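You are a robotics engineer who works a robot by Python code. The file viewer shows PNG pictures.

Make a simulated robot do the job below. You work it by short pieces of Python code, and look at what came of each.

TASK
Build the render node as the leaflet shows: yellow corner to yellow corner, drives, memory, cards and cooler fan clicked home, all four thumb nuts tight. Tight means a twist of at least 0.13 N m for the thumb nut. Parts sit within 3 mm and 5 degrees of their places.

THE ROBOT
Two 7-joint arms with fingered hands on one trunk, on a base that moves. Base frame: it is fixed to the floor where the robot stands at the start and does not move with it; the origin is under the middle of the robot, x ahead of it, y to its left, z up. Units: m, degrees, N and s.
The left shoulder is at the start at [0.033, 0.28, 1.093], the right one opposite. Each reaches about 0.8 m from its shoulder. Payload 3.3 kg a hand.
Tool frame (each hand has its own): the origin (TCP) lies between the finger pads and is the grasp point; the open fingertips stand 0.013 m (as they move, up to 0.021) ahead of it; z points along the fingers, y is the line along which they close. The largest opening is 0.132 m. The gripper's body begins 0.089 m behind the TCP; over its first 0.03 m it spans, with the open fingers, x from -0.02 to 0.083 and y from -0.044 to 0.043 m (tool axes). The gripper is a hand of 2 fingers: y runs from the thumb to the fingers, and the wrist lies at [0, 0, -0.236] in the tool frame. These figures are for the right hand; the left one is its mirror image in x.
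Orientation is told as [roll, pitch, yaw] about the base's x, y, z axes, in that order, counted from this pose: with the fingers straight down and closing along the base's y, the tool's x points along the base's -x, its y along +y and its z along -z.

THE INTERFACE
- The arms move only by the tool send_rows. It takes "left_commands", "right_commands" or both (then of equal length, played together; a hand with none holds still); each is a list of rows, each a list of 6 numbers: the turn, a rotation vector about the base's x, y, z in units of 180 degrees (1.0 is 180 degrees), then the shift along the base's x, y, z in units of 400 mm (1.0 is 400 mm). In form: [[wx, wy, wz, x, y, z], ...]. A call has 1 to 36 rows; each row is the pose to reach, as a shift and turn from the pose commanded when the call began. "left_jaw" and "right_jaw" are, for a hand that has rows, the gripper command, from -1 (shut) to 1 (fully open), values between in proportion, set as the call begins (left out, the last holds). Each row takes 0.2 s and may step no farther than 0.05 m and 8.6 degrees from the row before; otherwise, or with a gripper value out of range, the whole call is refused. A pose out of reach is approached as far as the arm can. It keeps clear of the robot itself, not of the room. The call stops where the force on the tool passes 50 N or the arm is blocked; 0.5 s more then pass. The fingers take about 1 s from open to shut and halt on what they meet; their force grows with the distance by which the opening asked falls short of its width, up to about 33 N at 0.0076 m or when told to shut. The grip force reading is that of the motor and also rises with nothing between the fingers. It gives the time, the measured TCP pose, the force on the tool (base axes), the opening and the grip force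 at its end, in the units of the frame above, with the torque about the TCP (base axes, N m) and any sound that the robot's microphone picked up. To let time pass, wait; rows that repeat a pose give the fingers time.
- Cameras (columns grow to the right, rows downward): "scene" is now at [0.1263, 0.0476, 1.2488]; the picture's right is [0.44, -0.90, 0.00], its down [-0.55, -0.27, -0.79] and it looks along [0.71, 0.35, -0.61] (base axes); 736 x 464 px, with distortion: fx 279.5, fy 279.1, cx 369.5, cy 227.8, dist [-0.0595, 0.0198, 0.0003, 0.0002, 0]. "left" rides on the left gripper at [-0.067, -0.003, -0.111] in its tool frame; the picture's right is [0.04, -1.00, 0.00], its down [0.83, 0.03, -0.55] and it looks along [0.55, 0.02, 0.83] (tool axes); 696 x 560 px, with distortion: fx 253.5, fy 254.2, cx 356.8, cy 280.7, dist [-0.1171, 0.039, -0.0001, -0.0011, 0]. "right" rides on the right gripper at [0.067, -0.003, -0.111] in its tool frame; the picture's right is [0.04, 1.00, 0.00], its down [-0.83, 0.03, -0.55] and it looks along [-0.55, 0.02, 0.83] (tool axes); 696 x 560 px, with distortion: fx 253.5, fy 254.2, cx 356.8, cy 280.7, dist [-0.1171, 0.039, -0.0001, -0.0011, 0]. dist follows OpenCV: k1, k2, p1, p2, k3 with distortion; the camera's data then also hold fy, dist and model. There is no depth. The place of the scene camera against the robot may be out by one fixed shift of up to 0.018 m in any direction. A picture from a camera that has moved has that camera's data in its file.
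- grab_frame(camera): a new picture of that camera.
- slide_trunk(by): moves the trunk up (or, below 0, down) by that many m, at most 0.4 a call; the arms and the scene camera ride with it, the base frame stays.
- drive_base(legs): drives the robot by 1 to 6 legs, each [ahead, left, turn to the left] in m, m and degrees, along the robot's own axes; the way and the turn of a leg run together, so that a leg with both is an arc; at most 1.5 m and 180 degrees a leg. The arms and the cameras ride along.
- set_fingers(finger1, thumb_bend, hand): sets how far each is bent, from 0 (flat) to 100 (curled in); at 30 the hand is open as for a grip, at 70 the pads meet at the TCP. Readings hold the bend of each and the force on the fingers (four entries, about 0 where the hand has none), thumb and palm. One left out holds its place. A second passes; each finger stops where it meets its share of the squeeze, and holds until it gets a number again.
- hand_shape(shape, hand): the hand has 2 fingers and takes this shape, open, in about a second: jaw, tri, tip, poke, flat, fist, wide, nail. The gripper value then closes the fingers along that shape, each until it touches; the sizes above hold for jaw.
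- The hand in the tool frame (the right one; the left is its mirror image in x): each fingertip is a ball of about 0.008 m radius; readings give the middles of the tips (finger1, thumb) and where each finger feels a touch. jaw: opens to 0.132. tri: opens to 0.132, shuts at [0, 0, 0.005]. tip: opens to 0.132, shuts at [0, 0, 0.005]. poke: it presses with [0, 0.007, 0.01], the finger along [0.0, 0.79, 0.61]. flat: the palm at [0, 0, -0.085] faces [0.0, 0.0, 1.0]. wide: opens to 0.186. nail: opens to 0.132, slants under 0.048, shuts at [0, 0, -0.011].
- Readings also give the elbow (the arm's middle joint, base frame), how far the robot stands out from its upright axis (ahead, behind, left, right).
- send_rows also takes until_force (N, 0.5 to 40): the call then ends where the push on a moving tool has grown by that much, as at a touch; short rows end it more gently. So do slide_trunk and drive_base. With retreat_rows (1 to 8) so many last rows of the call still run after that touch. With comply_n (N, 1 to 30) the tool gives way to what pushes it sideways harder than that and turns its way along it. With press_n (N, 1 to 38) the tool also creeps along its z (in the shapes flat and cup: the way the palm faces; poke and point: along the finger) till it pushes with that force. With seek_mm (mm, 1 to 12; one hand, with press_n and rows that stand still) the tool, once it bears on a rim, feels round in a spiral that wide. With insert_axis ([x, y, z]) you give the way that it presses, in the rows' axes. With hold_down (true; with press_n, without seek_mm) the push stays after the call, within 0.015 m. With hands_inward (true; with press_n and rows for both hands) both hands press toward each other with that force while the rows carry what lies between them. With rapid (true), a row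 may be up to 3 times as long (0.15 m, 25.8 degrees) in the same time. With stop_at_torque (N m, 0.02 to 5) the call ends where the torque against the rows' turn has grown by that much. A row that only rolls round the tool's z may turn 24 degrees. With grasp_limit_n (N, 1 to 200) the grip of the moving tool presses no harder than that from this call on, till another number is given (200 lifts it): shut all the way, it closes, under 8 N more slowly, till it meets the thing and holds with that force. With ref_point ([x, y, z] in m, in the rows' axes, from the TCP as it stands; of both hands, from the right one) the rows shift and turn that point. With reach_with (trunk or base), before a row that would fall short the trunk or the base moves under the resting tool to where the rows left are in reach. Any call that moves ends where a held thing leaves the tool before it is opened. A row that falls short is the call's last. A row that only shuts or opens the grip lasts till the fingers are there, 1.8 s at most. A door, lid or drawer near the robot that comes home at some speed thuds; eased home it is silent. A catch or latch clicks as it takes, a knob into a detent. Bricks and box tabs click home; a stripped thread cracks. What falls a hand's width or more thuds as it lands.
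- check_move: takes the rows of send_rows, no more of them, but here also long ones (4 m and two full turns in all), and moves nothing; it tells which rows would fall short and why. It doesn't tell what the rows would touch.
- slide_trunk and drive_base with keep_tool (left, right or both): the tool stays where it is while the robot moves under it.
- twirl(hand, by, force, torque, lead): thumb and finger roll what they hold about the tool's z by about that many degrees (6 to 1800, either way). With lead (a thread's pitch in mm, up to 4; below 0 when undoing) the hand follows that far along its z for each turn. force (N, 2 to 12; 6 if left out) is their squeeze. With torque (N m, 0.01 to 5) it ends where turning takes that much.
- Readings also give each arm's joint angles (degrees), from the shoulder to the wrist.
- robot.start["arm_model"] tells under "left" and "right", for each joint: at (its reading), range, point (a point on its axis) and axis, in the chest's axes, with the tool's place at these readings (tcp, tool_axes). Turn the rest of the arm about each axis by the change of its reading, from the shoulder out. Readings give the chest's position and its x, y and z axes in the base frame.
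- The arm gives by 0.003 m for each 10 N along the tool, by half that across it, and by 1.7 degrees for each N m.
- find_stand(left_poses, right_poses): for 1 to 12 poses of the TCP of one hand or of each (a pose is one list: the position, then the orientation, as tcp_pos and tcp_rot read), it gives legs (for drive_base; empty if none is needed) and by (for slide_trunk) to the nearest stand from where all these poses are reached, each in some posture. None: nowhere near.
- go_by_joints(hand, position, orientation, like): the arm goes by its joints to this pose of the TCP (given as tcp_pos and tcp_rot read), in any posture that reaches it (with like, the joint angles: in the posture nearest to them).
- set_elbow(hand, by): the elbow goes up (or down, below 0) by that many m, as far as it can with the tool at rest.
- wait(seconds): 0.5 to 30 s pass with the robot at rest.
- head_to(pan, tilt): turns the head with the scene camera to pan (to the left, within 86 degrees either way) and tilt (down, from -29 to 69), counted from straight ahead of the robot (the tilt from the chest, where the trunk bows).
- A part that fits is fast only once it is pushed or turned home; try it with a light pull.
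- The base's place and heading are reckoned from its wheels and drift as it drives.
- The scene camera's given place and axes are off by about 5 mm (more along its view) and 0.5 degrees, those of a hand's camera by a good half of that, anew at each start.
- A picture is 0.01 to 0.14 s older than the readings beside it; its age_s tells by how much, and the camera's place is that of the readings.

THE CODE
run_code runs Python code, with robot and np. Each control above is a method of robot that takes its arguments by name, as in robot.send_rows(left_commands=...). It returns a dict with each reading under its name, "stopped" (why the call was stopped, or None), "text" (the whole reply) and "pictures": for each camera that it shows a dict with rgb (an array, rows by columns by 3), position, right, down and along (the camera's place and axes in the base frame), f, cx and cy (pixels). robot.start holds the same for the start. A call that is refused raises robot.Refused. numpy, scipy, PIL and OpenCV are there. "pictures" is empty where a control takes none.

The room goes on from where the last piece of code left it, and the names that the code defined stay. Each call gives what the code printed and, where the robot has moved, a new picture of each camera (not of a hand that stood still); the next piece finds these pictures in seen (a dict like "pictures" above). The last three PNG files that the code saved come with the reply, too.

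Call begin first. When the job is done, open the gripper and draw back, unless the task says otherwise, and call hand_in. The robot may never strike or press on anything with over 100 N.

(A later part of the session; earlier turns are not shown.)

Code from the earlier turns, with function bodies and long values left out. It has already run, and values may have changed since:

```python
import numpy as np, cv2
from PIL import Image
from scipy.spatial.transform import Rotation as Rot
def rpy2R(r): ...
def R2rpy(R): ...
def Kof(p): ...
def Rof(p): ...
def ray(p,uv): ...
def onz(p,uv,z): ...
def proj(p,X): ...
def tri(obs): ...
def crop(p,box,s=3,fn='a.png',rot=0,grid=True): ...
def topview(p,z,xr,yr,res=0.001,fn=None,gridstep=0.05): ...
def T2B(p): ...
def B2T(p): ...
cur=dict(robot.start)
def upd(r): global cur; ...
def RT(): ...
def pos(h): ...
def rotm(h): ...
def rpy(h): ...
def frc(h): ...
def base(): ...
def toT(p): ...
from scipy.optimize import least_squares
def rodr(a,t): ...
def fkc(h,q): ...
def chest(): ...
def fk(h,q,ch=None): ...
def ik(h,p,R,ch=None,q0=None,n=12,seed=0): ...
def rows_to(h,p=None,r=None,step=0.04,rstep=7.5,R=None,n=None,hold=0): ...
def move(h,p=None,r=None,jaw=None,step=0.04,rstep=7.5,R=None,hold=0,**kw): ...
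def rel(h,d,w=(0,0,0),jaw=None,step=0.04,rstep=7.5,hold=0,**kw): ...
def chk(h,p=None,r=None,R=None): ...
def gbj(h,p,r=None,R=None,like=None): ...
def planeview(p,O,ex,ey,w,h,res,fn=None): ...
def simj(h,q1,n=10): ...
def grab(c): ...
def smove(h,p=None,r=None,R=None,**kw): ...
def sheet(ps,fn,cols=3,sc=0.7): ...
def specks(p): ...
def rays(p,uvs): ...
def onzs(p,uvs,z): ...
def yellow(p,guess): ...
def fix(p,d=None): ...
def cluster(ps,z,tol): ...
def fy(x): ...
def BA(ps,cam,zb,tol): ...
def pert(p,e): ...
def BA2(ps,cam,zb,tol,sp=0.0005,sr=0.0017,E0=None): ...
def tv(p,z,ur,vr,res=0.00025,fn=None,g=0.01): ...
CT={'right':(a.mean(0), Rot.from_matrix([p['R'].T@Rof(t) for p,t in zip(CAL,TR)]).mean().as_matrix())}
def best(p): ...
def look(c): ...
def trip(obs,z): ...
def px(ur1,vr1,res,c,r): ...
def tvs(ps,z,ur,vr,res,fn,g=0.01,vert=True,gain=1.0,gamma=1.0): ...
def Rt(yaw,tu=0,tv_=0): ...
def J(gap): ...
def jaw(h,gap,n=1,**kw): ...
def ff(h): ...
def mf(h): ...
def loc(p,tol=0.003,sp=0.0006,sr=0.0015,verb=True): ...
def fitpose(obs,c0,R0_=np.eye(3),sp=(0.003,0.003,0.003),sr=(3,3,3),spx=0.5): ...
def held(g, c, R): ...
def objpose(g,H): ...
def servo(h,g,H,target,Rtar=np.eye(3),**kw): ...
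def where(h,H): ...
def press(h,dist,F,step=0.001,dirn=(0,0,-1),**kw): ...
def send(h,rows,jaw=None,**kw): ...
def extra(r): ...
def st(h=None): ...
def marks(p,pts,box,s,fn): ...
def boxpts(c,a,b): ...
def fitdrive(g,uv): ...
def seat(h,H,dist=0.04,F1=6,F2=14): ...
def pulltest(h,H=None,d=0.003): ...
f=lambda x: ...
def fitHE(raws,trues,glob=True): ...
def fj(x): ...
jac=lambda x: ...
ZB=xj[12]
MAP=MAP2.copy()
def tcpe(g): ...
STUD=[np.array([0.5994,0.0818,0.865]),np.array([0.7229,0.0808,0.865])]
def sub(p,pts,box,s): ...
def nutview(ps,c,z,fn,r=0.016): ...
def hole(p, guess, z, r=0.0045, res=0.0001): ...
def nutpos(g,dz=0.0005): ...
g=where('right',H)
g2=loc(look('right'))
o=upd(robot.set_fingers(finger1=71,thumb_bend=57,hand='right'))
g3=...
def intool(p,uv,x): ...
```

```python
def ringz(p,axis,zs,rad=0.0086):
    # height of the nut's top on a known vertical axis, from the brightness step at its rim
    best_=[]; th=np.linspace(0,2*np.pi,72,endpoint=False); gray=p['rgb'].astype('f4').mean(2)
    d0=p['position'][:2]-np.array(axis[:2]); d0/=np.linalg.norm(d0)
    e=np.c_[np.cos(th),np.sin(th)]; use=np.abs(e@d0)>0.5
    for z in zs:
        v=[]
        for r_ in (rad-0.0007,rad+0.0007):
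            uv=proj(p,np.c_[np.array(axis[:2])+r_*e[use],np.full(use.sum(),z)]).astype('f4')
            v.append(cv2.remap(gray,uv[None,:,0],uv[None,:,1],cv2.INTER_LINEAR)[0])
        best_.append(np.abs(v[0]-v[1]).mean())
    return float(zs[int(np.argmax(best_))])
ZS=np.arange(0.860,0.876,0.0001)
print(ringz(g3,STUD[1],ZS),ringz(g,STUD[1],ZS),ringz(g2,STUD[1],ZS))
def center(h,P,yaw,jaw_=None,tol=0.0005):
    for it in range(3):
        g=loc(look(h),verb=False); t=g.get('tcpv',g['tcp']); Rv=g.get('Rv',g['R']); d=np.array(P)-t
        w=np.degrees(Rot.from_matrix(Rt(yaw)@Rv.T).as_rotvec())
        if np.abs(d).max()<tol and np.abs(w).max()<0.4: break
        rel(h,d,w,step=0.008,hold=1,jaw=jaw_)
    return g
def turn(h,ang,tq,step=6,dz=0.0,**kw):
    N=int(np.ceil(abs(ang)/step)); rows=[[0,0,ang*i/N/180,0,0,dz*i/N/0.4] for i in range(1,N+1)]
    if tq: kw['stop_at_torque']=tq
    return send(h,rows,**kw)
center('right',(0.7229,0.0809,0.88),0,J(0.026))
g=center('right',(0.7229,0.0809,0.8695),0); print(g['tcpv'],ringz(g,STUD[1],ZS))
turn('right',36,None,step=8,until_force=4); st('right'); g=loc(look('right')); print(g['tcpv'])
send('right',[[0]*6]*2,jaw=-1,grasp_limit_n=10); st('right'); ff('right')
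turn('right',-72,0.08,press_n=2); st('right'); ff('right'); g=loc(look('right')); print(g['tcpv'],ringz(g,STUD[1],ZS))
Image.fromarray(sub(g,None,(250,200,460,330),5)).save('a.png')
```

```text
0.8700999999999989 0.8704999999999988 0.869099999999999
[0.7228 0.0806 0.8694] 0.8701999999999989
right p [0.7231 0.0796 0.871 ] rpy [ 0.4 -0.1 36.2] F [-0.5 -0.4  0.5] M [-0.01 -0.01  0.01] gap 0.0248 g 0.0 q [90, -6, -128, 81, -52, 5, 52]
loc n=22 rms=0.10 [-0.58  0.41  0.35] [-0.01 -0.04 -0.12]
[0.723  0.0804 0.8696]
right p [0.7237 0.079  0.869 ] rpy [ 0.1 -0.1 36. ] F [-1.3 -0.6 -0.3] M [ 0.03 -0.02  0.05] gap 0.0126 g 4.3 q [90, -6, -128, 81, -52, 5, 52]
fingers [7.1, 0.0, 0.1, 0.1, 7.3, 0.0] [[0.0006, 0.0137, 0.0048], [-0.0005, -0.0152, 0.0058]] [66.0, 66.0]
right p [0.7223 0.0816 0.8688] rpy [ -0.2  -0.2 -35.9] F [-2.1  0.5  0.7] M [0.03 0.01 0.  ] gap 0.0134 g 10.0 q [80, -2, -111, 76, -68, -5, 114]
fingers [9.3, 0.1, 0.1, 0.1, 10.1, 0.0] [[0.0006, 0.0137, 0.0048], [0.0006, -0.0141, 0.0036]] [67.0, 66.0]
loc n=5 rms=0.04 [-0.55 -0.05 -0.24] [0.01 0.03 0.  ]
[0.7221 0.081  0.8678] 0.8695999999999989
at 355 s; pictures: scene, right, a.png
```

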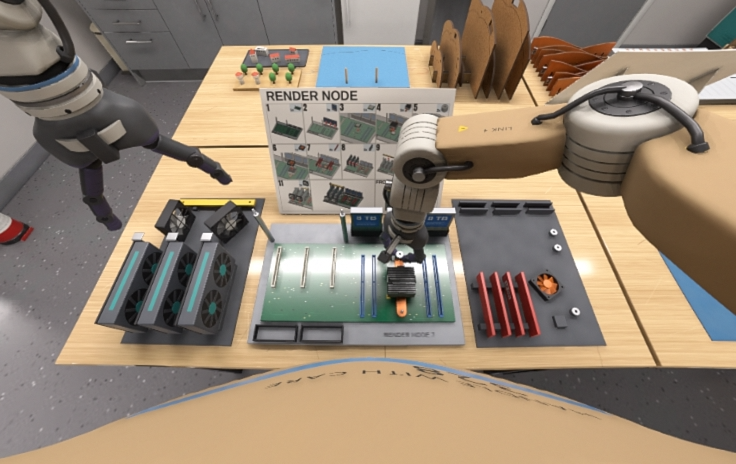

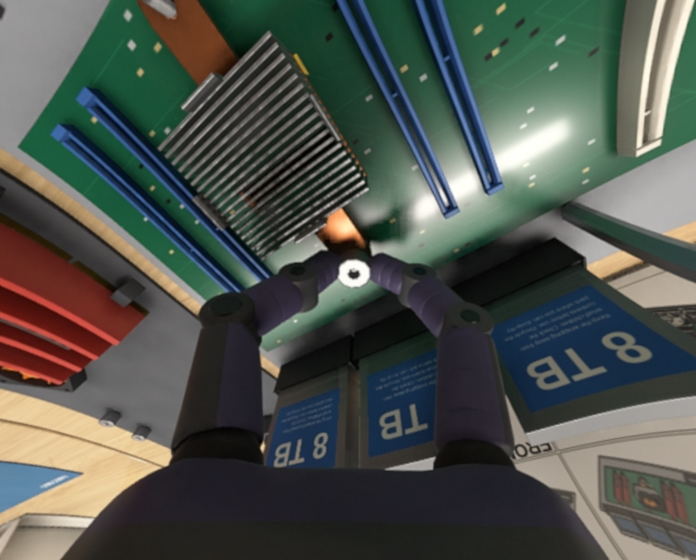

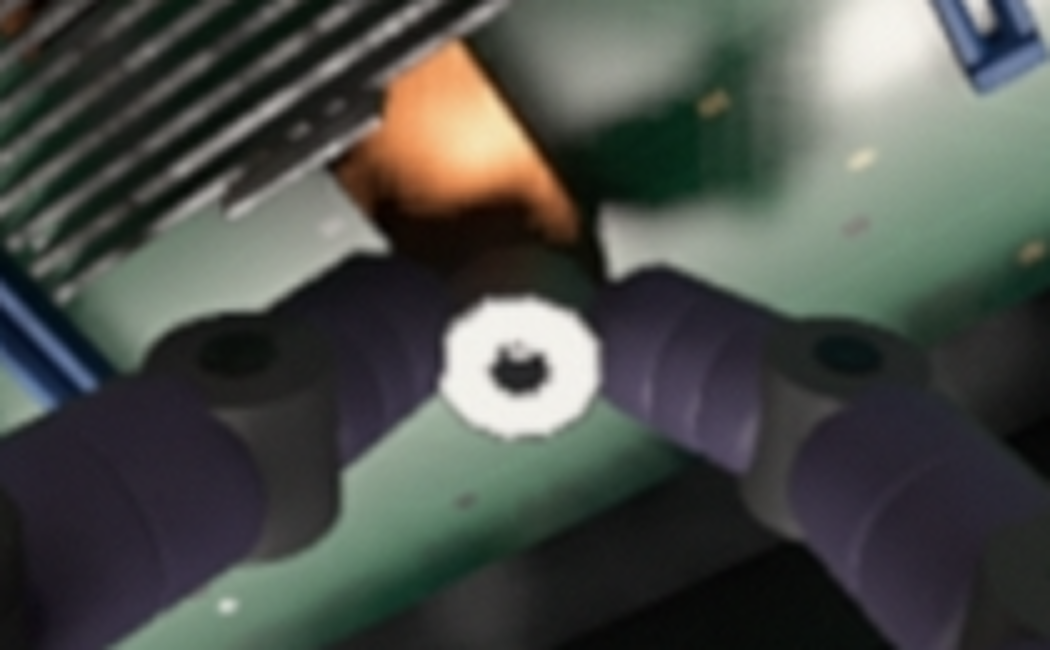

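```python
def specks(p):
    im=p['rgb'].astype('f4'); r=im[...,0]
    med=cv2.medianBlur(p['rgb'],15).astype('f4')
    green=(med[...,1]>med[...,0]*1.25)&(med[...,1]>med[...,2]*1.1)&(med[...,1]>25)
    green=cv2.erode(green.astype('u1'),np.ones((5,5),'u1'))>0
    d=cv2.GaussianBlur(r-med[...,0],(0,0),0.7)
    n,lab,stt,cen=cv2.connectedComponentsWithStats((d>22).astype('u1'))
    out=[]
    for i in range(1,n):
        x,y,w,h,a=stt[i]
        if a<3 or a>130 or max(w,h)>15: continue
        sl=(slice(y,y+h),slice(x,x+w)); m=lab[sl]==i
        if not green[sl][m].all() or d[sl][m].max()<38: continue
        ys,xs=np.nonzero(m); wv=d[sl][m]-15
        out.append((x+np.sum(xs*wv)/wv.sum(),y+np.sum(ys*wv)/wv.sum()))
    return np.array(out)
def mz(h): return B2T(cur[h+'_moment'])[2]
def stroke(h,axis,y0,sw,ztop,zs,tq=0.08,grip=10,step=6,pn=2,op=0.025):
    jaw(h,op)
    cy=rpy(h)[2]; d=(y0+sw-cy+180)%360-180
    turn(h,d,None,step=8)
    g=center(h,(axis[0],axis[1],ztop-0.0007),y0+sw,tol=0.0007); z=ringz(g,axis,zs)
    send(h,[[0]*6]*2,jaw=-1,grasp_limit_n=grip)
    r=turn(h,-2*sw,tq,step=step,**({'press_n':pn} if pn else {}))
    print('nut top before %.4f'%z,'yaw end %.1f'%rpy(h)[2],'Mz %.3f'%mz(h),'F',frc(h).round(1),'grip',cur[h+'_grasp_force'],'tcp',pos(h))
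    return z,r
zt=0.8696
for i in range(5):
    z,r_=stroke('right',STUD[1],0,36,zt,ZS); zt=min(zt,max(z,zt-0.001))
    if r_['stopped'] or 'heard' in r_['text']: break
```

```text
nut top before 0.8702 yaw end -36.1 Mz -0.010 F [-1.6  0.7  2. ] grip 9.6 tcp [0.724  0.0819 0.8681]
nut top before 0.8700 yaw end -36.4 Mz 0.000 F [ 1.  -0.5  0.5] grip 8.6 tcp [0.7229 0.0811 0.8689]
nut top before 0.8697 yaw end -36.3 Mz 0.020 F [2.5 0.2 0.9] grip 9.9 tcp [0.7232 0.0818 0.867 ]
nut top before 0.8698 yaw end -35.6 Mz 0.020 F [-0.9 -0.1  2.4] grip 9.9 tcp [0.7235 0.0812 0.8691]
nut top before 0.8694 yaw end -36.0 Mz 0.030 F [0.4 1.1 1. ] grip 8.1 tcp [0.7235 0.0812 0.8685]
at 398 s; pictures: scene
```

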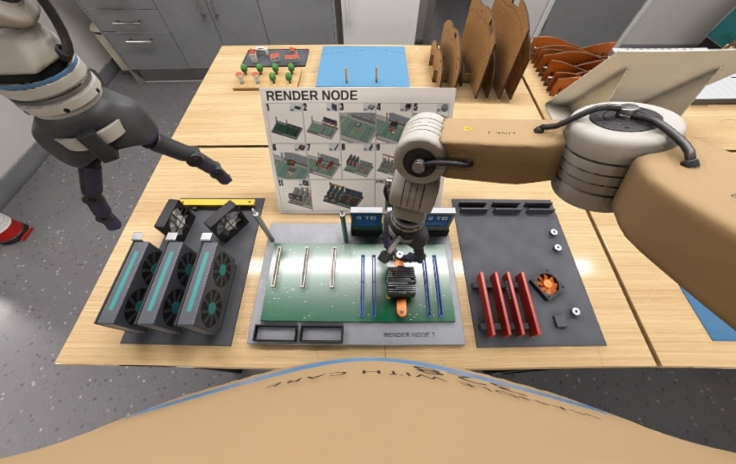

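```python
for i in range(12):
    z,r_=stroke('right',STUD[1],0,36,zt,ZS); zt=min(zt,max(z,zt-0.001))
    if r_['stopped'] or 'heard' in r_['text']: break
g=loc(look('right')); Image.fromarray(sub(g,None,(250,200,460,330),5)).save('a.png')
```

```text
nut top before 0.8694 yaw end -35.7 Mz 0.000 F [3.  0.1 1.5] grip 9.6 tcp [0.7244 0.0819 0.8685]
nut top before 0.8690 yaw end -36.1 Mz 0.010 F [1.2 0.5 3.8] grip 9.5 tcp [0.723  0.0807 0.866 ]
nut top before 0.8691 yaw end -36.3 Mz 0.050 F [0.2 0.7 2.5] grip 9.7 tcp [0.7224 0.0798 0.8677]
nut top before 0.8689 yaw end -35.9 Mz 0.030 F [-1.4  0.   1.4] grip 10.3 tcp [0.7235 0.0803 0.8673]
nut top before 0.8687 yaw end -35.9 Mz 0.000 F [ 0.5 -0.6  1. ] grip 10.1 tcp [0.7232 0.0814 0.8678]
nut top before 0.8685 yaw end -35.9 Mz 0.050 F [-1.1 -0.8  1.9] grip 10.5 tcp [0.724  0.0815 0.8674]
nut top before 0.8684 yaw end -36.4 Mz 0.010 F [-1.4  0.1  1.1] grip 9.6 tcp [0.7233 0.0816 0.8658]
nut top before 0.8683 yaw end -35.9 Mz 0.000 F [0.6 0.5 1.7] grip 9.3 tcp [0.7229 0.0802 0.8659]
nut top before 0.8682 yaw end -36.2 Mz 0.030 F [-1.6 -0.1  4. ] grip 9.9 tcp [0.7235 0.0798 0.8663]
nut top before 0.8681 yaw end -36.3 Mz 0.040 F [-1.8  0.3  1.2] grip 10.2 tcp [0.7224 0.0813 0.8662]
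nut top before 0.8679 yaw end -36.3 Mz 0.000 F [2.  0.5 2.8] grip 10.2 tcp [0.7227 0.0814 0.8673]
nut top before 0.8678 yaw end -36.0 Mz 0.000 F [2.  2.4 1.3] grip 10.7 tcp [0.7243 0.0816 0.8656]
loc n=15 rms=0.12 [-1.12 -0.2   0.13] [0.03 0.03 0.13]
at 499 s; pictures: scene, a.png
```

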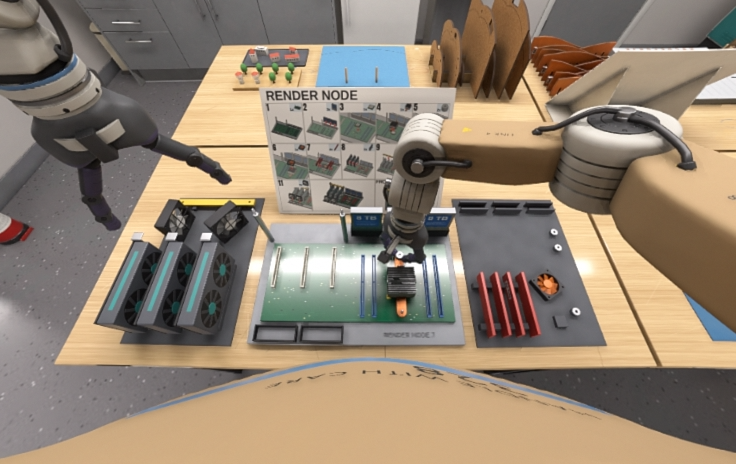

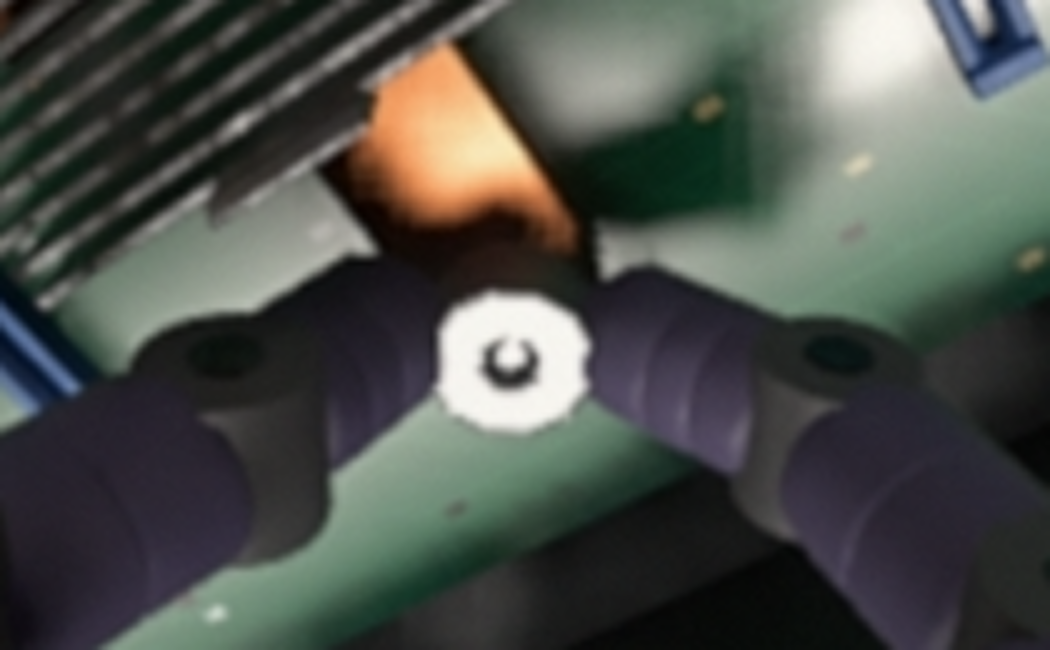

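```python
for i in range(14):
    z,r_=stroke('right',STUD[1],0,36,zt,ZS); zt=min(zt,max(z,zt-0.001))
    if r_['stopped'] or 'heard' in r_['text']: break
g=loc(look('right')); Image.fromarray(sub(g,None,(250,200,460,330),5)).save('a.png')
```

```text
nut top before 0.8676 yaw end -36.2 Mz 0.050 F [1.7 1.  1.8] grip 9.8 tcp [0.7218 0.0813 0.8658]
nut top before 0.8674 yaw end -36.1 Mz 0.080 F [ 0.1 -0.8  1.4] grip 9.2 tcp [0.7236 0.0808 0.865 ]
STOPPED stopped in row 8 (right hand): the torque grew by the amount asked; the commanded pose is now the measured one
nut top before 0.8673 yaw end -3.7 Mz 0.070 F [-1.4 -0.5  1.8] grip 9.6 tcp [0.724  0.0818 0.8652]
loc n=24 rms=0.13 [-1.38 -0.58  0.32] [-0.04 -0.02 -0.03]
at 524 s; pictures: scene, right, a.png
```

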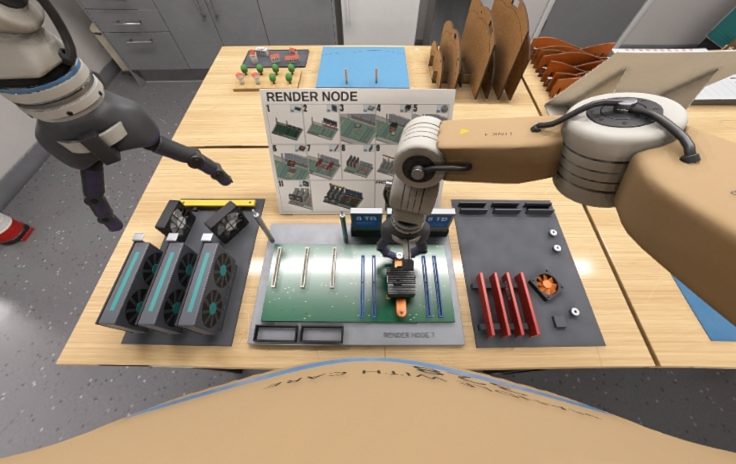

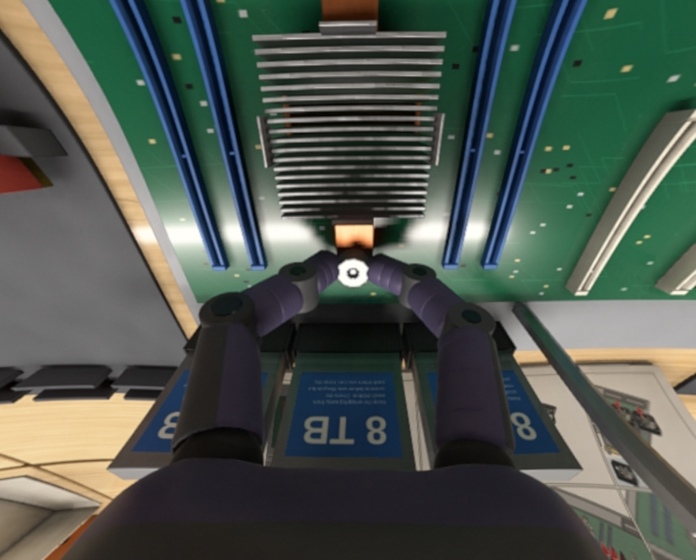

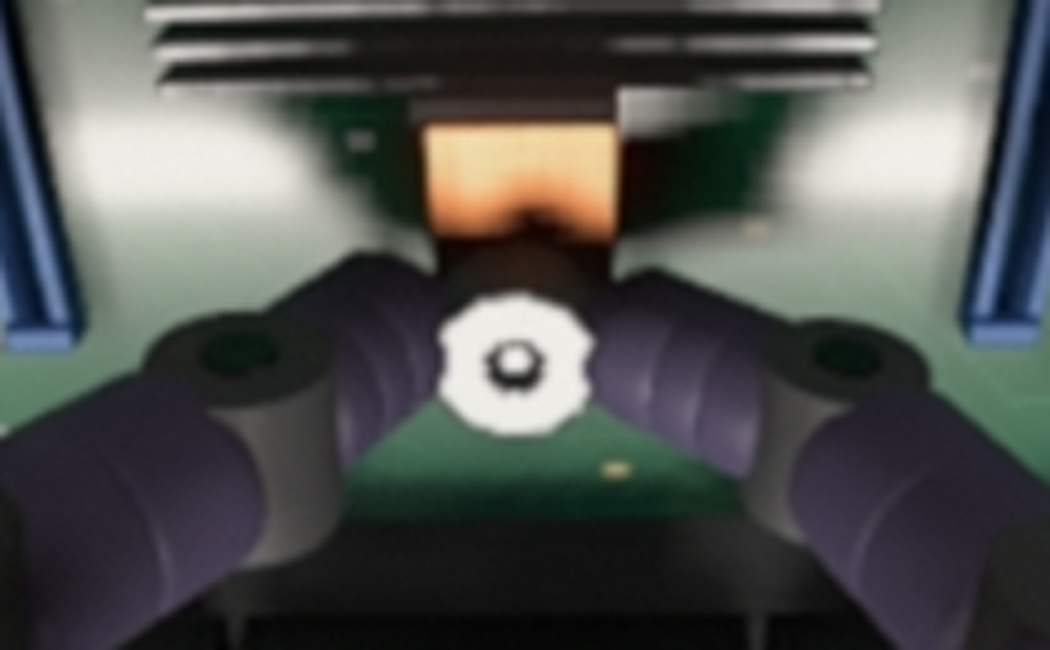

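```python
def torq(h,n=12):
    v=[]
    for i in range(n):
        upd(robot.wait(seconds=0.5)) if i==0 else upd(robot.grab_frame(camera='scene'))
        v.append(mz(h))
    return float(np.mean(v)),float(np.std(v))
def regrip(h,axis,yaw,ztop,grip=200,op=0.025):
    jaw(h,op); d=(yaw-rpy(h)[2]+180)%360-180
    if abs(d)>1: turn(h,d,None,step=8)
    g=center(h,(axis[0],axis[1],ztop-0.0007),yaw,tol=0.0006); t0=torq(h)
    send(h,[[0]*6]*3,jaw=-1,grasp_limit_n=grip); return g,t0
g,t0=regrip('right',STUD[1],36,0.8672); print(ringz(g,STUD[1],ZS),t0); st('right'); ff('right'); print(torq('right'))
for i in range(6):
    turn('right',-4,None,step=2); t=torq('right'); print(rpy('right')[2].round(1),t,cur['right_grasp_force'],frc('right').round(1))
    if t[0]>0.17: break
```

```text
0.8672999999999992 (0.009999999999999998, 1.734723475976807e-18)
right p [0.7229 0.0804 0.8655] rpy [-0.1  0.  36.3] F [ 0.5 -0.6  1.1] M [0.02 0.03 0.09] gap 0.0145 g 33.3 q [80, -2, -113, 76, -66, -4, 42]
fingers [29.1, 0.0, 0.1, 0.0, 29.6, 0.0] [[-0.0006, 0.0127, 0.0041], [0.0003, -0.0128, 0.0028]] [68.0, 66.0]
(0.06000000000000002, 2.0816681711721685e-17)
31.9 (0.07000000000000002, 1.3877787807814457e-17) 32.5 [ 2.8  0.3 -0.6]
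28.0 (0.12000000000000004, 4.163336342344337e-17) 32.4 [-0.7 -0.6 -0.1]
24.4 (0.10000000000000002, 1.3877787807814457e-17) 33.1 [ 2.6 -0.1 -0.7]
20.1 (0.07999999999999999, 1.3877787807814457e-17) 32.9 [0.8 0.3 1.2]
15.9 (0.11000000000000003, 2.7755575615628914e-17) 33.1 [-1.1 -0.3 -1. ]
12.2 (0.12999999999999998, 2.7755575615628914e-17) 33.2 [ 0.  -0.3 -0.1]
at 537 s; pictures: scene, right
```

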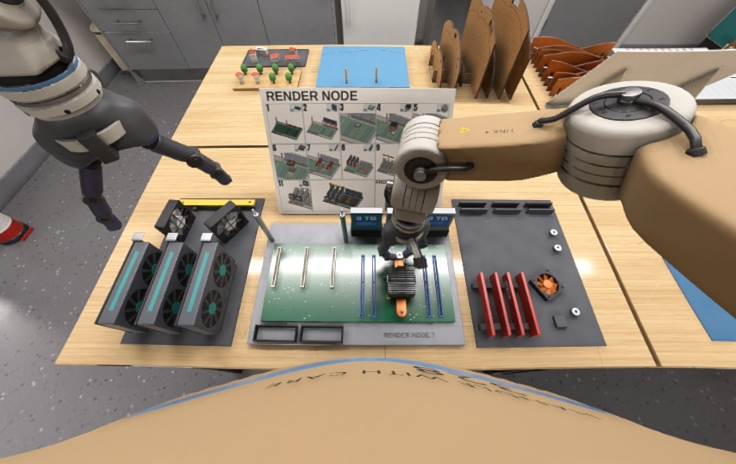

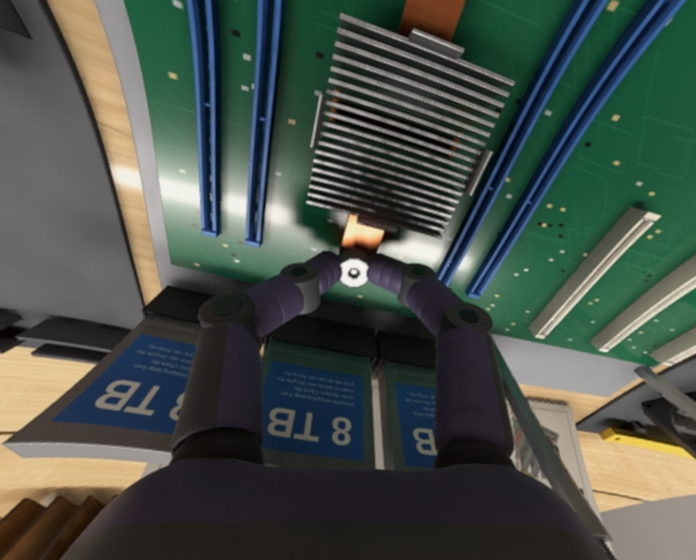

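```python
def torq(h,n=10):
    v=[]
    for i in range(n):
        r=upd(robot.wait(seconds=0.5)); v.append(mz(h))
        if 'heard' in r['text']: extra(r)
    return round(float(np.mean(v)),3),round(float(np.std(v)/np.sqrt(n)),3)
print(torq('right'))
for i in range(6):
    turn('right',-8,None,step=2); t=torq('right'); print(rpy('right')[2].round(1),t,cur['right_grasp_force'],frc('right').round(1))
    if t[0]>0.18: break
```

```text
(0.106, 0.007)
4.0 (0.118, 0.007) 33.1 [-1.1 -0.3  0.3]
-3.9 (0.118, 0.007) 33.1 [-0.8 -0.2  0.1]
-11.8 (0.15, 0.004) 33.0 [-0.5  0.2  0.6]
-19.8 (0.172, 0.009) 33.1 [-0.4  0.1 -0.4]
-28.0 (0.163, 0.006) 32.8 [-2.5 -0.1  0.6]
-35.7 (0.177, 0.007) 32.9 [-1.  -0.7 -0.3]
at 579 s; pictures: scene, right
```

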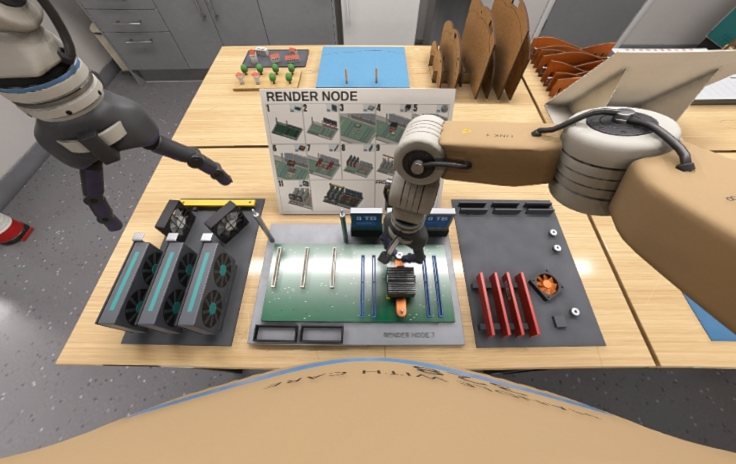

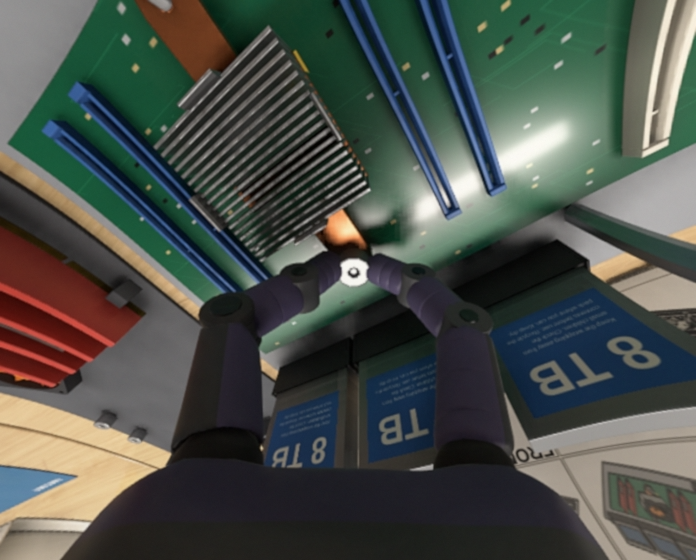

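```python
g,t0=regrip('right',STUD[1],15,0.8671); print('zero',t0,ringz(g,STUD[1],ZS),torq('right',6))
for i in range(5):
    turn('right',-6,None,step=2); t=torq('right'); print(rpy('right')[2].round(1),t,cur['right_grasp_force'],frc('right').round(1))
    if t[0]-t0[0]>0.19: break
```

```text
zero (0.015, 0.005) 0.8671999999999992 (0.048, 0.007)
9.5 (0.178, 0.005) 33.5 [ 2.5 -1.  -0.4]
3.5 (0.192, 0.007) 33.1 [-0.6  0.8  0.2]
-2.5 (0.213, 0.009) 33.0 [-0.6  0.3  0.6]
at 611 s; pictures: scene, right
```

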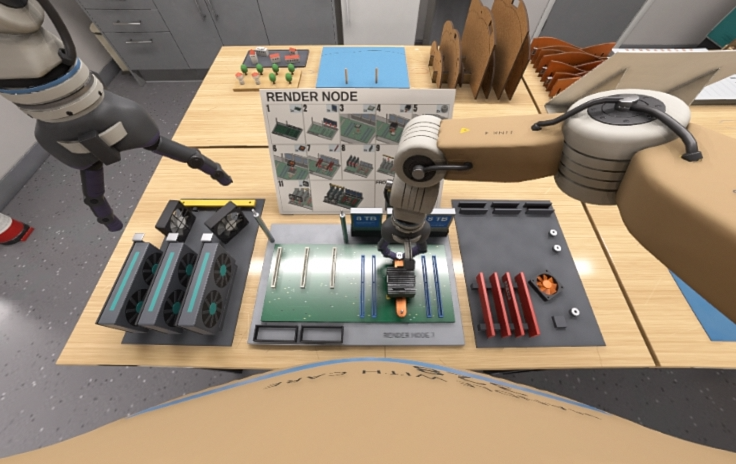

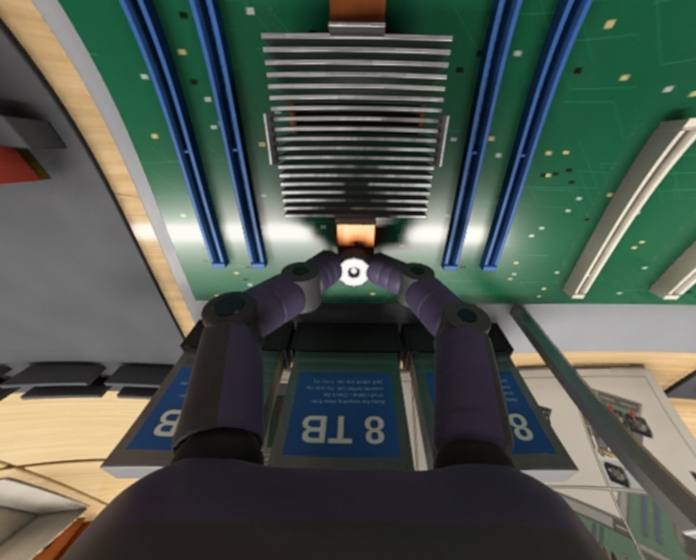

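```python
jaw('right',0.034); rel('right',(0,0,0.05),step=0.012)
smove('right',(0.68,-0.1,0.92),R=Rt(45)); smove('right',(0.62,-0.29,0.90),R=Rt(90))
def picknut(h,guess,yaw,ZN=0.8385):
    smove(h,(guess[0],guess[1],ZN+0.04),R=Rt(yaw),jaw=J(0.034),step=0.02,hold=1); g=look(h)
    c=hole(g,guess,ZN); print(c,tcpe(g)); assert np.linalg.norm(c[:2]-guess[:2])<0.005
    rel(h,np.r_[c[:2],ZN+0.0095]-tcpe(g),step=0.012,hold=2); g=look(h); c=hole(g,c,ZN); print(c,tcpe(g))
    rel(h,np.r_[c[:2],ZN+0.0005]-tcpe(g),step=0.005,hold=2); g=look(h); c=hole(g,c,ZN); print(c,tcpe(g)); st(h)
    return g,c
g,c=picknut('right',np.array([0.598,-0.302]),90)
Image.fromarray(sub(g,[c,tcpe(g)+[0,0,-0.005]],(290,230,420,320),8)).save('a.png')
```

```text
[ 0.5983 -0.3003  0.8385] [ 0.5981 -0.3004  0.8791]
[ 0.5983 -0.3001  0.8385] [ 0.5984 -0.2998  0.8473]
[ 0.5972 -0.3003  0.8385] [ 0.5971 -0.3005  0.8403]
right p [ 0.5975 -0.3001  0.8399] rpy [-0.1 -0.2 90.4] F [ 0.  -1.3  0.2] M [-0.   -0.01  0.03] gap 0.0348 g 0.0 q [80, 73, -126, 109, -46, -17, -60]
at 622 s; pictures: scene, right, a.png
```

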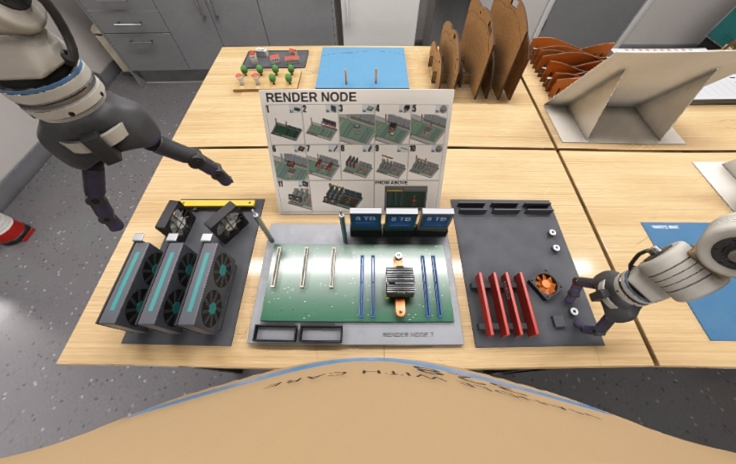

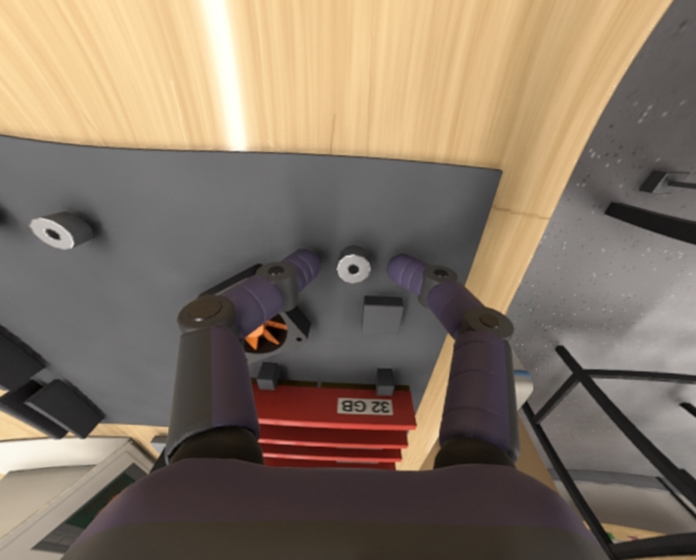

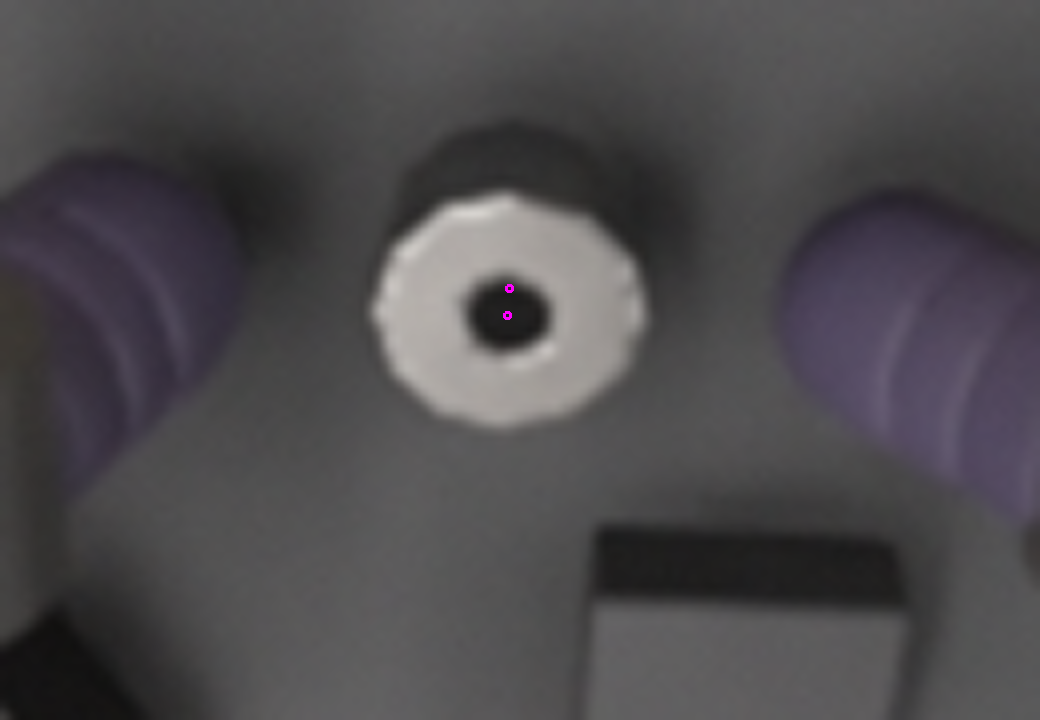

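```python
rel('right',(0,0,-0.001),hold=1); g=look('right'); dzn=0.8385-tcpe(g)[2]; print(dzn)
send('right',[[0]*6]*4,jaw=-1,grasp_limit_n=10); st('right'); ff('right'); n0=look('right')
rel('right',(0,0,0.02),step=0.005); rel('right',(0,0,0.045),step=0.02)
smove('right',(0.64,-0.15,0.905),R=Rt(135),step=0.025); smove('right',(0.60,0.02,0.905),R=Rt(180),step=0.025)
smove('right',(0.5994,0.0818,0.905),R=Rt(180),step=0.02); smove('right',(0.5994,0.0818,0.887),R=Rt(180),step=0.01,hold=2); st('right'); ff('right')
g=loc(look('right')); print(g['tcpv'])
Image.fromarray(np.vstack([sub(p,None,(300,235,410,305),8) for p in [n0,g]])).save('a.png')
```

```text
-0.0013729345750992383
right p [ 0.5975 -0.3008  0.8393] rpy [-0.3 -0.1 90.4] F [-0.   0.3  0.5] M [ 0.01 -0.   -0.01] gap 0.0138 g 5.0 q [80, 73, -126, 109, -46, -17, -60]
fingers [3.6, 0.0, 0.1, 0.0, 3.9, 0.0] [[0.0001, 0.0139, 0.005], [0.0004, -0.0148, 0.0045]] [66.0, 66.0]
right p [0.6004 0.0804 0.8871] rpy [   0.2   -0.2 -179.5] F [-0.5 -0.5  0.1] M [ 0.01  0.01 -0.03] gap 0.0139 g 5.1 q [83, -3, -116, 108, -68, -15, -70]
fingers [3.3, 0.1, 0.0, 0.1, 3.4, 0.0] [[0.0001, 0.0139, 0.005], [0.0004, -0.0148, 0.0045]] [66.0, 66.0]
loc n=21 rms=0.09 [-0.83  0.4  -0.17] [ 0.03 -0.04 -0.04]
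[0.5995 0.0805 0.8866]
at 633 s; pictures: scene, right, a.png
```

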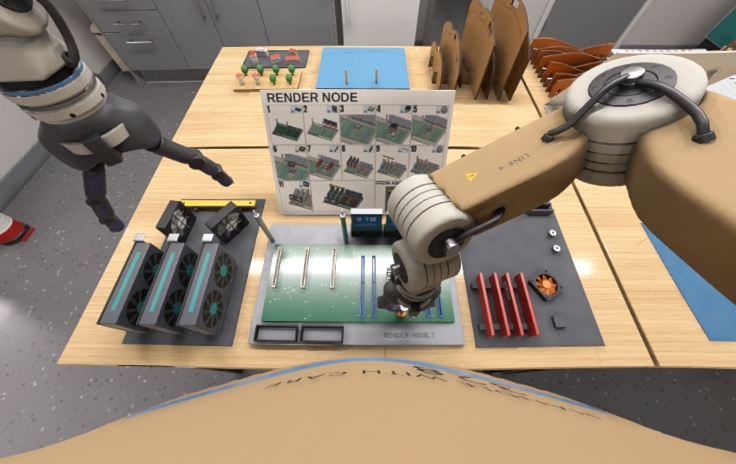

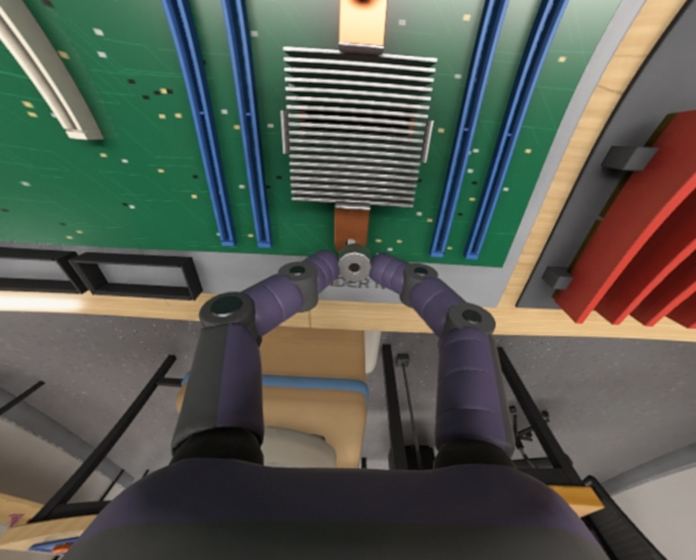

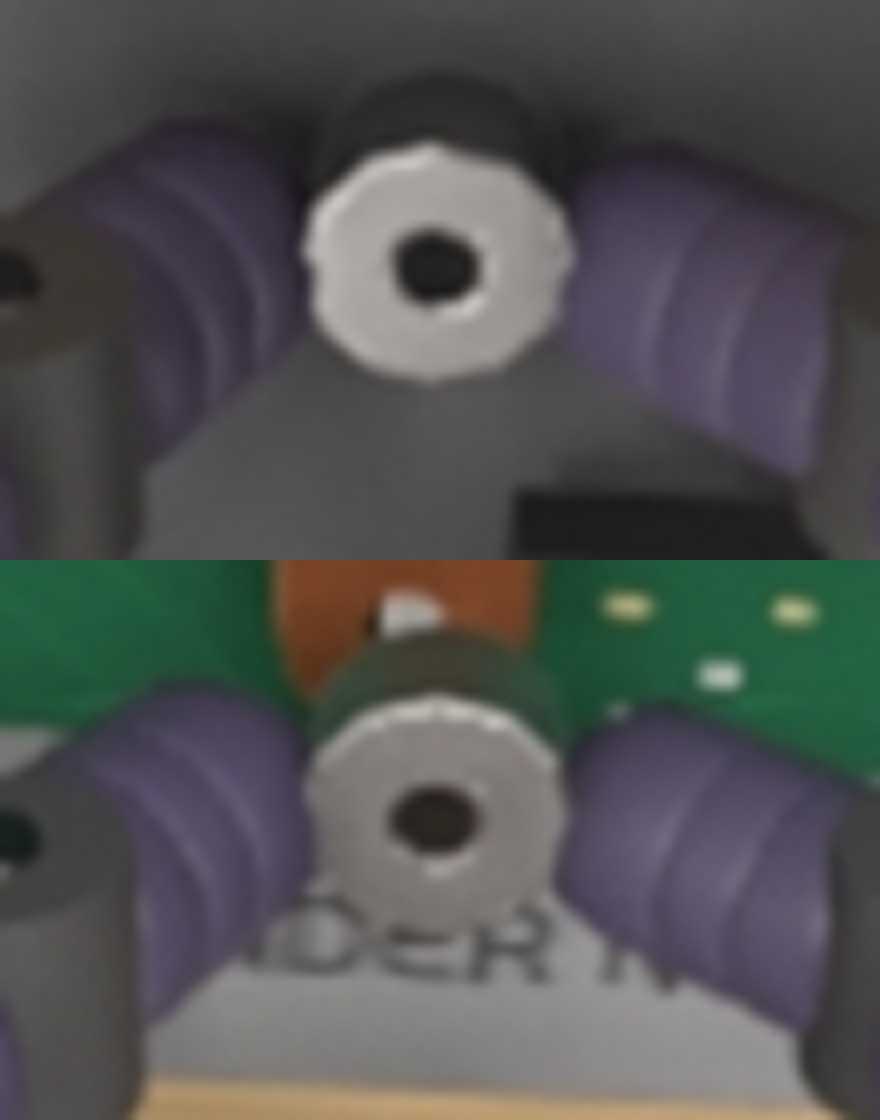

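```python
c=nutpos(g,-0.0008); print(c); H=held(g,c,np.eye(3))
servo('right',g,H,STUD[0]+[0,0,0.018]); g=where('right',H)
c,_=objpose(g,H); rel('right',np.r_[(STUD[0]-c)[:2],0],hold=1); g=where('right',H)
press('right',0.017,2,step=0.0007); st('right'); g=where('right',H); print(ringz(g,STUD[0],ZS))
Image.fromarray(sub(g,None,(300,225,410,305),8)).save('a.png')
```

```text
[0.6009 0.0798 0.8858]
obj at [0.6009 0.0798 0.8858] rot err [0. 0. 0.] move [-1.5  2.  -2.8]
loc n=21 rms=0.10 [-0.23  0.89  0.71] [ 0.04 -0.04 -0.03]
obj [0.5998 0.0817 0.8835] [ 0.01 -0.    0.02]
loc n=20 rms=0.09 [-0.58  0.09 -0.11] [ 0.05 -0.03 -0.05]
obj [0.5987 0.0827 0.8833] [ 0.03 -0.    0.02]
STOPPED stopped in row 25 (right hand): the force on the tool changed by as much as was asked; the commanded pose now 
right p [0.5969 0.0824 0.8696] rpy [   0.2   -0.2 -179.5] F [-0.5  0.7  1.3] M [ 0.02 -0.01  0.02] gap 0.0134 g 6.7 q [81, -4, -118, 106, -66, -16, -72]
loc n=17 rms=1.00 [-1.69 -0.26 -0.  ] [ 0.14 -0.63 -0.05]
obj [0.598  0.0818 0.8679] [ 0.13 -0.5  -0.01]
0.8701999999999989
at 640 s; pictures: scene, right, a.png
```

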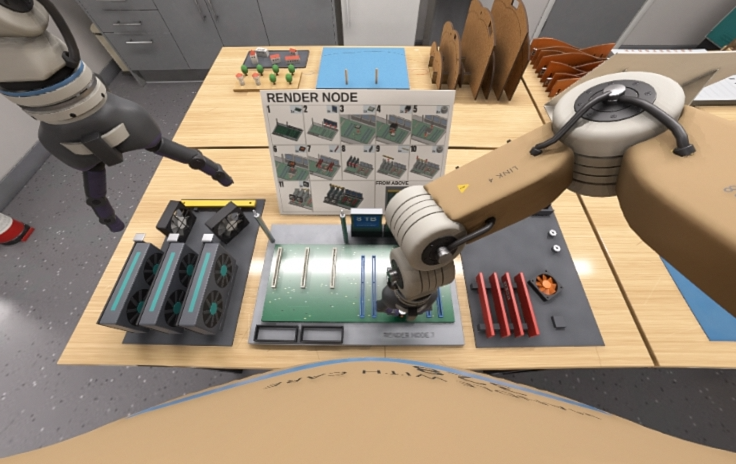

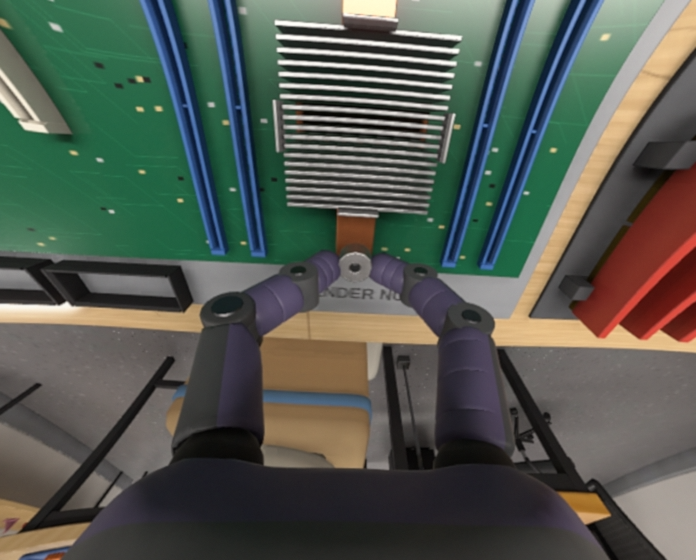

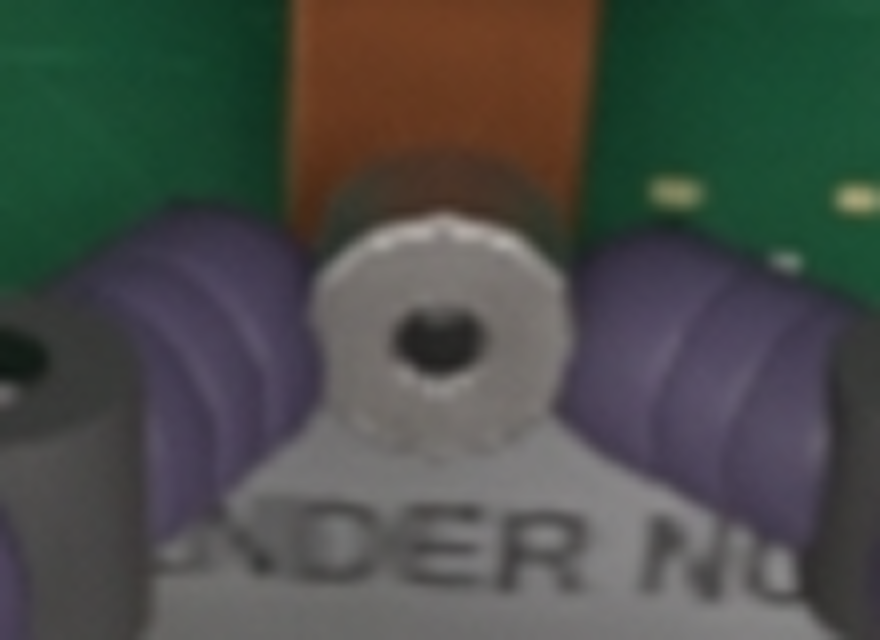

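```python
def loc(p,tol=0.003,sp=0.0007,sr=0.0015,verb=True):
    uv=specks(p); e=np.zeros(6); X=np.c_[MAP,np.full(len(MAP),ZB)]
    if len(uv)<4:
        if verb: print('loc: few specks')
        q=dict(p); q['Rv']=Rof(q)@CT[p['cam']][1].T; q['tcpv']=q['position']-q['Rv']@CT[p['cam']][0]; return q
    # coarse shift by voting
    W=onzs(p,uv,ZB)[:,:2]; dd=(MAP[None]-W[:,None]).reshape(-1,2); dd=dd[np.linalg.norm(dd,axis=1)<tol+0.001]
    if len(dd)>=4:
        cnt=(np.linalg.norm(dd[:,None]-dd[None],axis=2)<0.0007).sum(1); e[:2]=dd[np.linalg.norm(dd-dd[cnt.argmax()],axis=1)<0.0007].mean(0)
    o=None
    for t in [0.0013,0.0009,0.0006]:
        W=onzs(pert(p,e),uv,ZB)[:,:2]; D=np.linalg.norm(W[:,None]-MAP[None],axis=2); j=D.argmin(1); ok=D.min(1)<t
        if ok.sum()<4:
            if verb: print('loc: few matches',ok.sum())
            if o is None: e=np.zeros(6)
            break
        f=lambda e: np.r_[(proj(pert(p,e),X[j[ok]])-uv[ok]).ravel(),e[:3]/sp*0.15,e[3:]/sr*0.15]
        o=least_squares(f,e,x_scale=0.001,loss='cauchy',f_scale=0.3); e=o.x
    if verb and o is not None: print('loc n=%d/%d rms=%.2f'%(ok.sum(),len(uv),np.sqrt((o.fun[:-6]**2).mean())),(e[:3]*1000).round(2),np.degrees(e[3:]).round(2))
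    q=pert(p,e); t,Rc=CT[p['cam']]; q['Rv']=Rof(q)@Rc.T; q['tcpv']=q['position']-q['Rv']@t
    return q
g=loc(look('right')); print(g['tcpv'],ringz(g,STUD[0],ZS))
turn('right',-36,0.08,press_n=2); st('right')
zt=0.8698
for i in range(8):
    z,r_=stroke('right',STUD[0],180,36,zt,ZS); zt=min(zt,max(z,zt-0.0006))
    if r_['stopped'] or 'heard' in r_['text']: break
g=loc(look('right')); Image.fromarray(sub(g,None,(250,200,460,330),5)).save('a.png')
```

```text
loc n=16/20 rms=0.11 [-0.36  0.32 -0.19] [-0.01 -0.1  -0.02]
[0.5969 0.0827 0.8691] 0.8698999999999989
right p [0.5977 0.0847 0.8687] rpy [  0.    0.  144.3] F [-0.2  0.7  0.4] M [-0.03  0.04  0.  ] gap 0.0129 g 7.6 q [77, -2, -113, 105, -71, -18, -38]
nut top before 0.8701 yaw end 144.2 Mz 0.020 F [-0.1 -1.7  1.4] grip 10.1 tcp [0.5996 0.0819 0.8685]
nut top before 0.8701 yaw end 144.2 Mz 0.030 F [-0.2  0.4  2.3] grip 10.1 tcp [0.5995 0.0823 0.8675]
nut top before 0.8698 yaw end 144.0 Mz 0.030 F [0.4 0.9 2.9] grip 9.0 tcp [0.5998 0.0831 0.8688]
nut top before 0.8696 yaw end 144.1 Mz 0.040 F [0.3 0.2 2.6] grip 10.2 tcp [0.6006 0.082  0.8672]
nut top before 0.8695 yaw end 144.3 Mz 0.000 F [-0.2  0.8  1.6] grip 10.2 tcp [0.5999 0.0818 0.8685]
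nut top before 0.8695 yaw end 144.1 Mz 0.010 F [-1.4 -1.4  2.4] grip 9.4 tcp [0.5996 0.0811 0.8675]
nut top before 0.8692 yaw end 144.2 Mz 0.020 F [0.  0.  1.5] grip 9.9 tcp [0.5998 0.082  0.8685]
nut top before 0.8690 yaw end 144.1 Mz 0.010 F [ 0.4 -0.1  1.7] grip 4.4 tcp [0.6008 0.0818 0.8675]
loc n=33/40 rms=0.12 [-0.04 -0.63 -0.02] [-0.05 -0.01 -0.05]
at 705 s; pictures: scene, right, a.png
```

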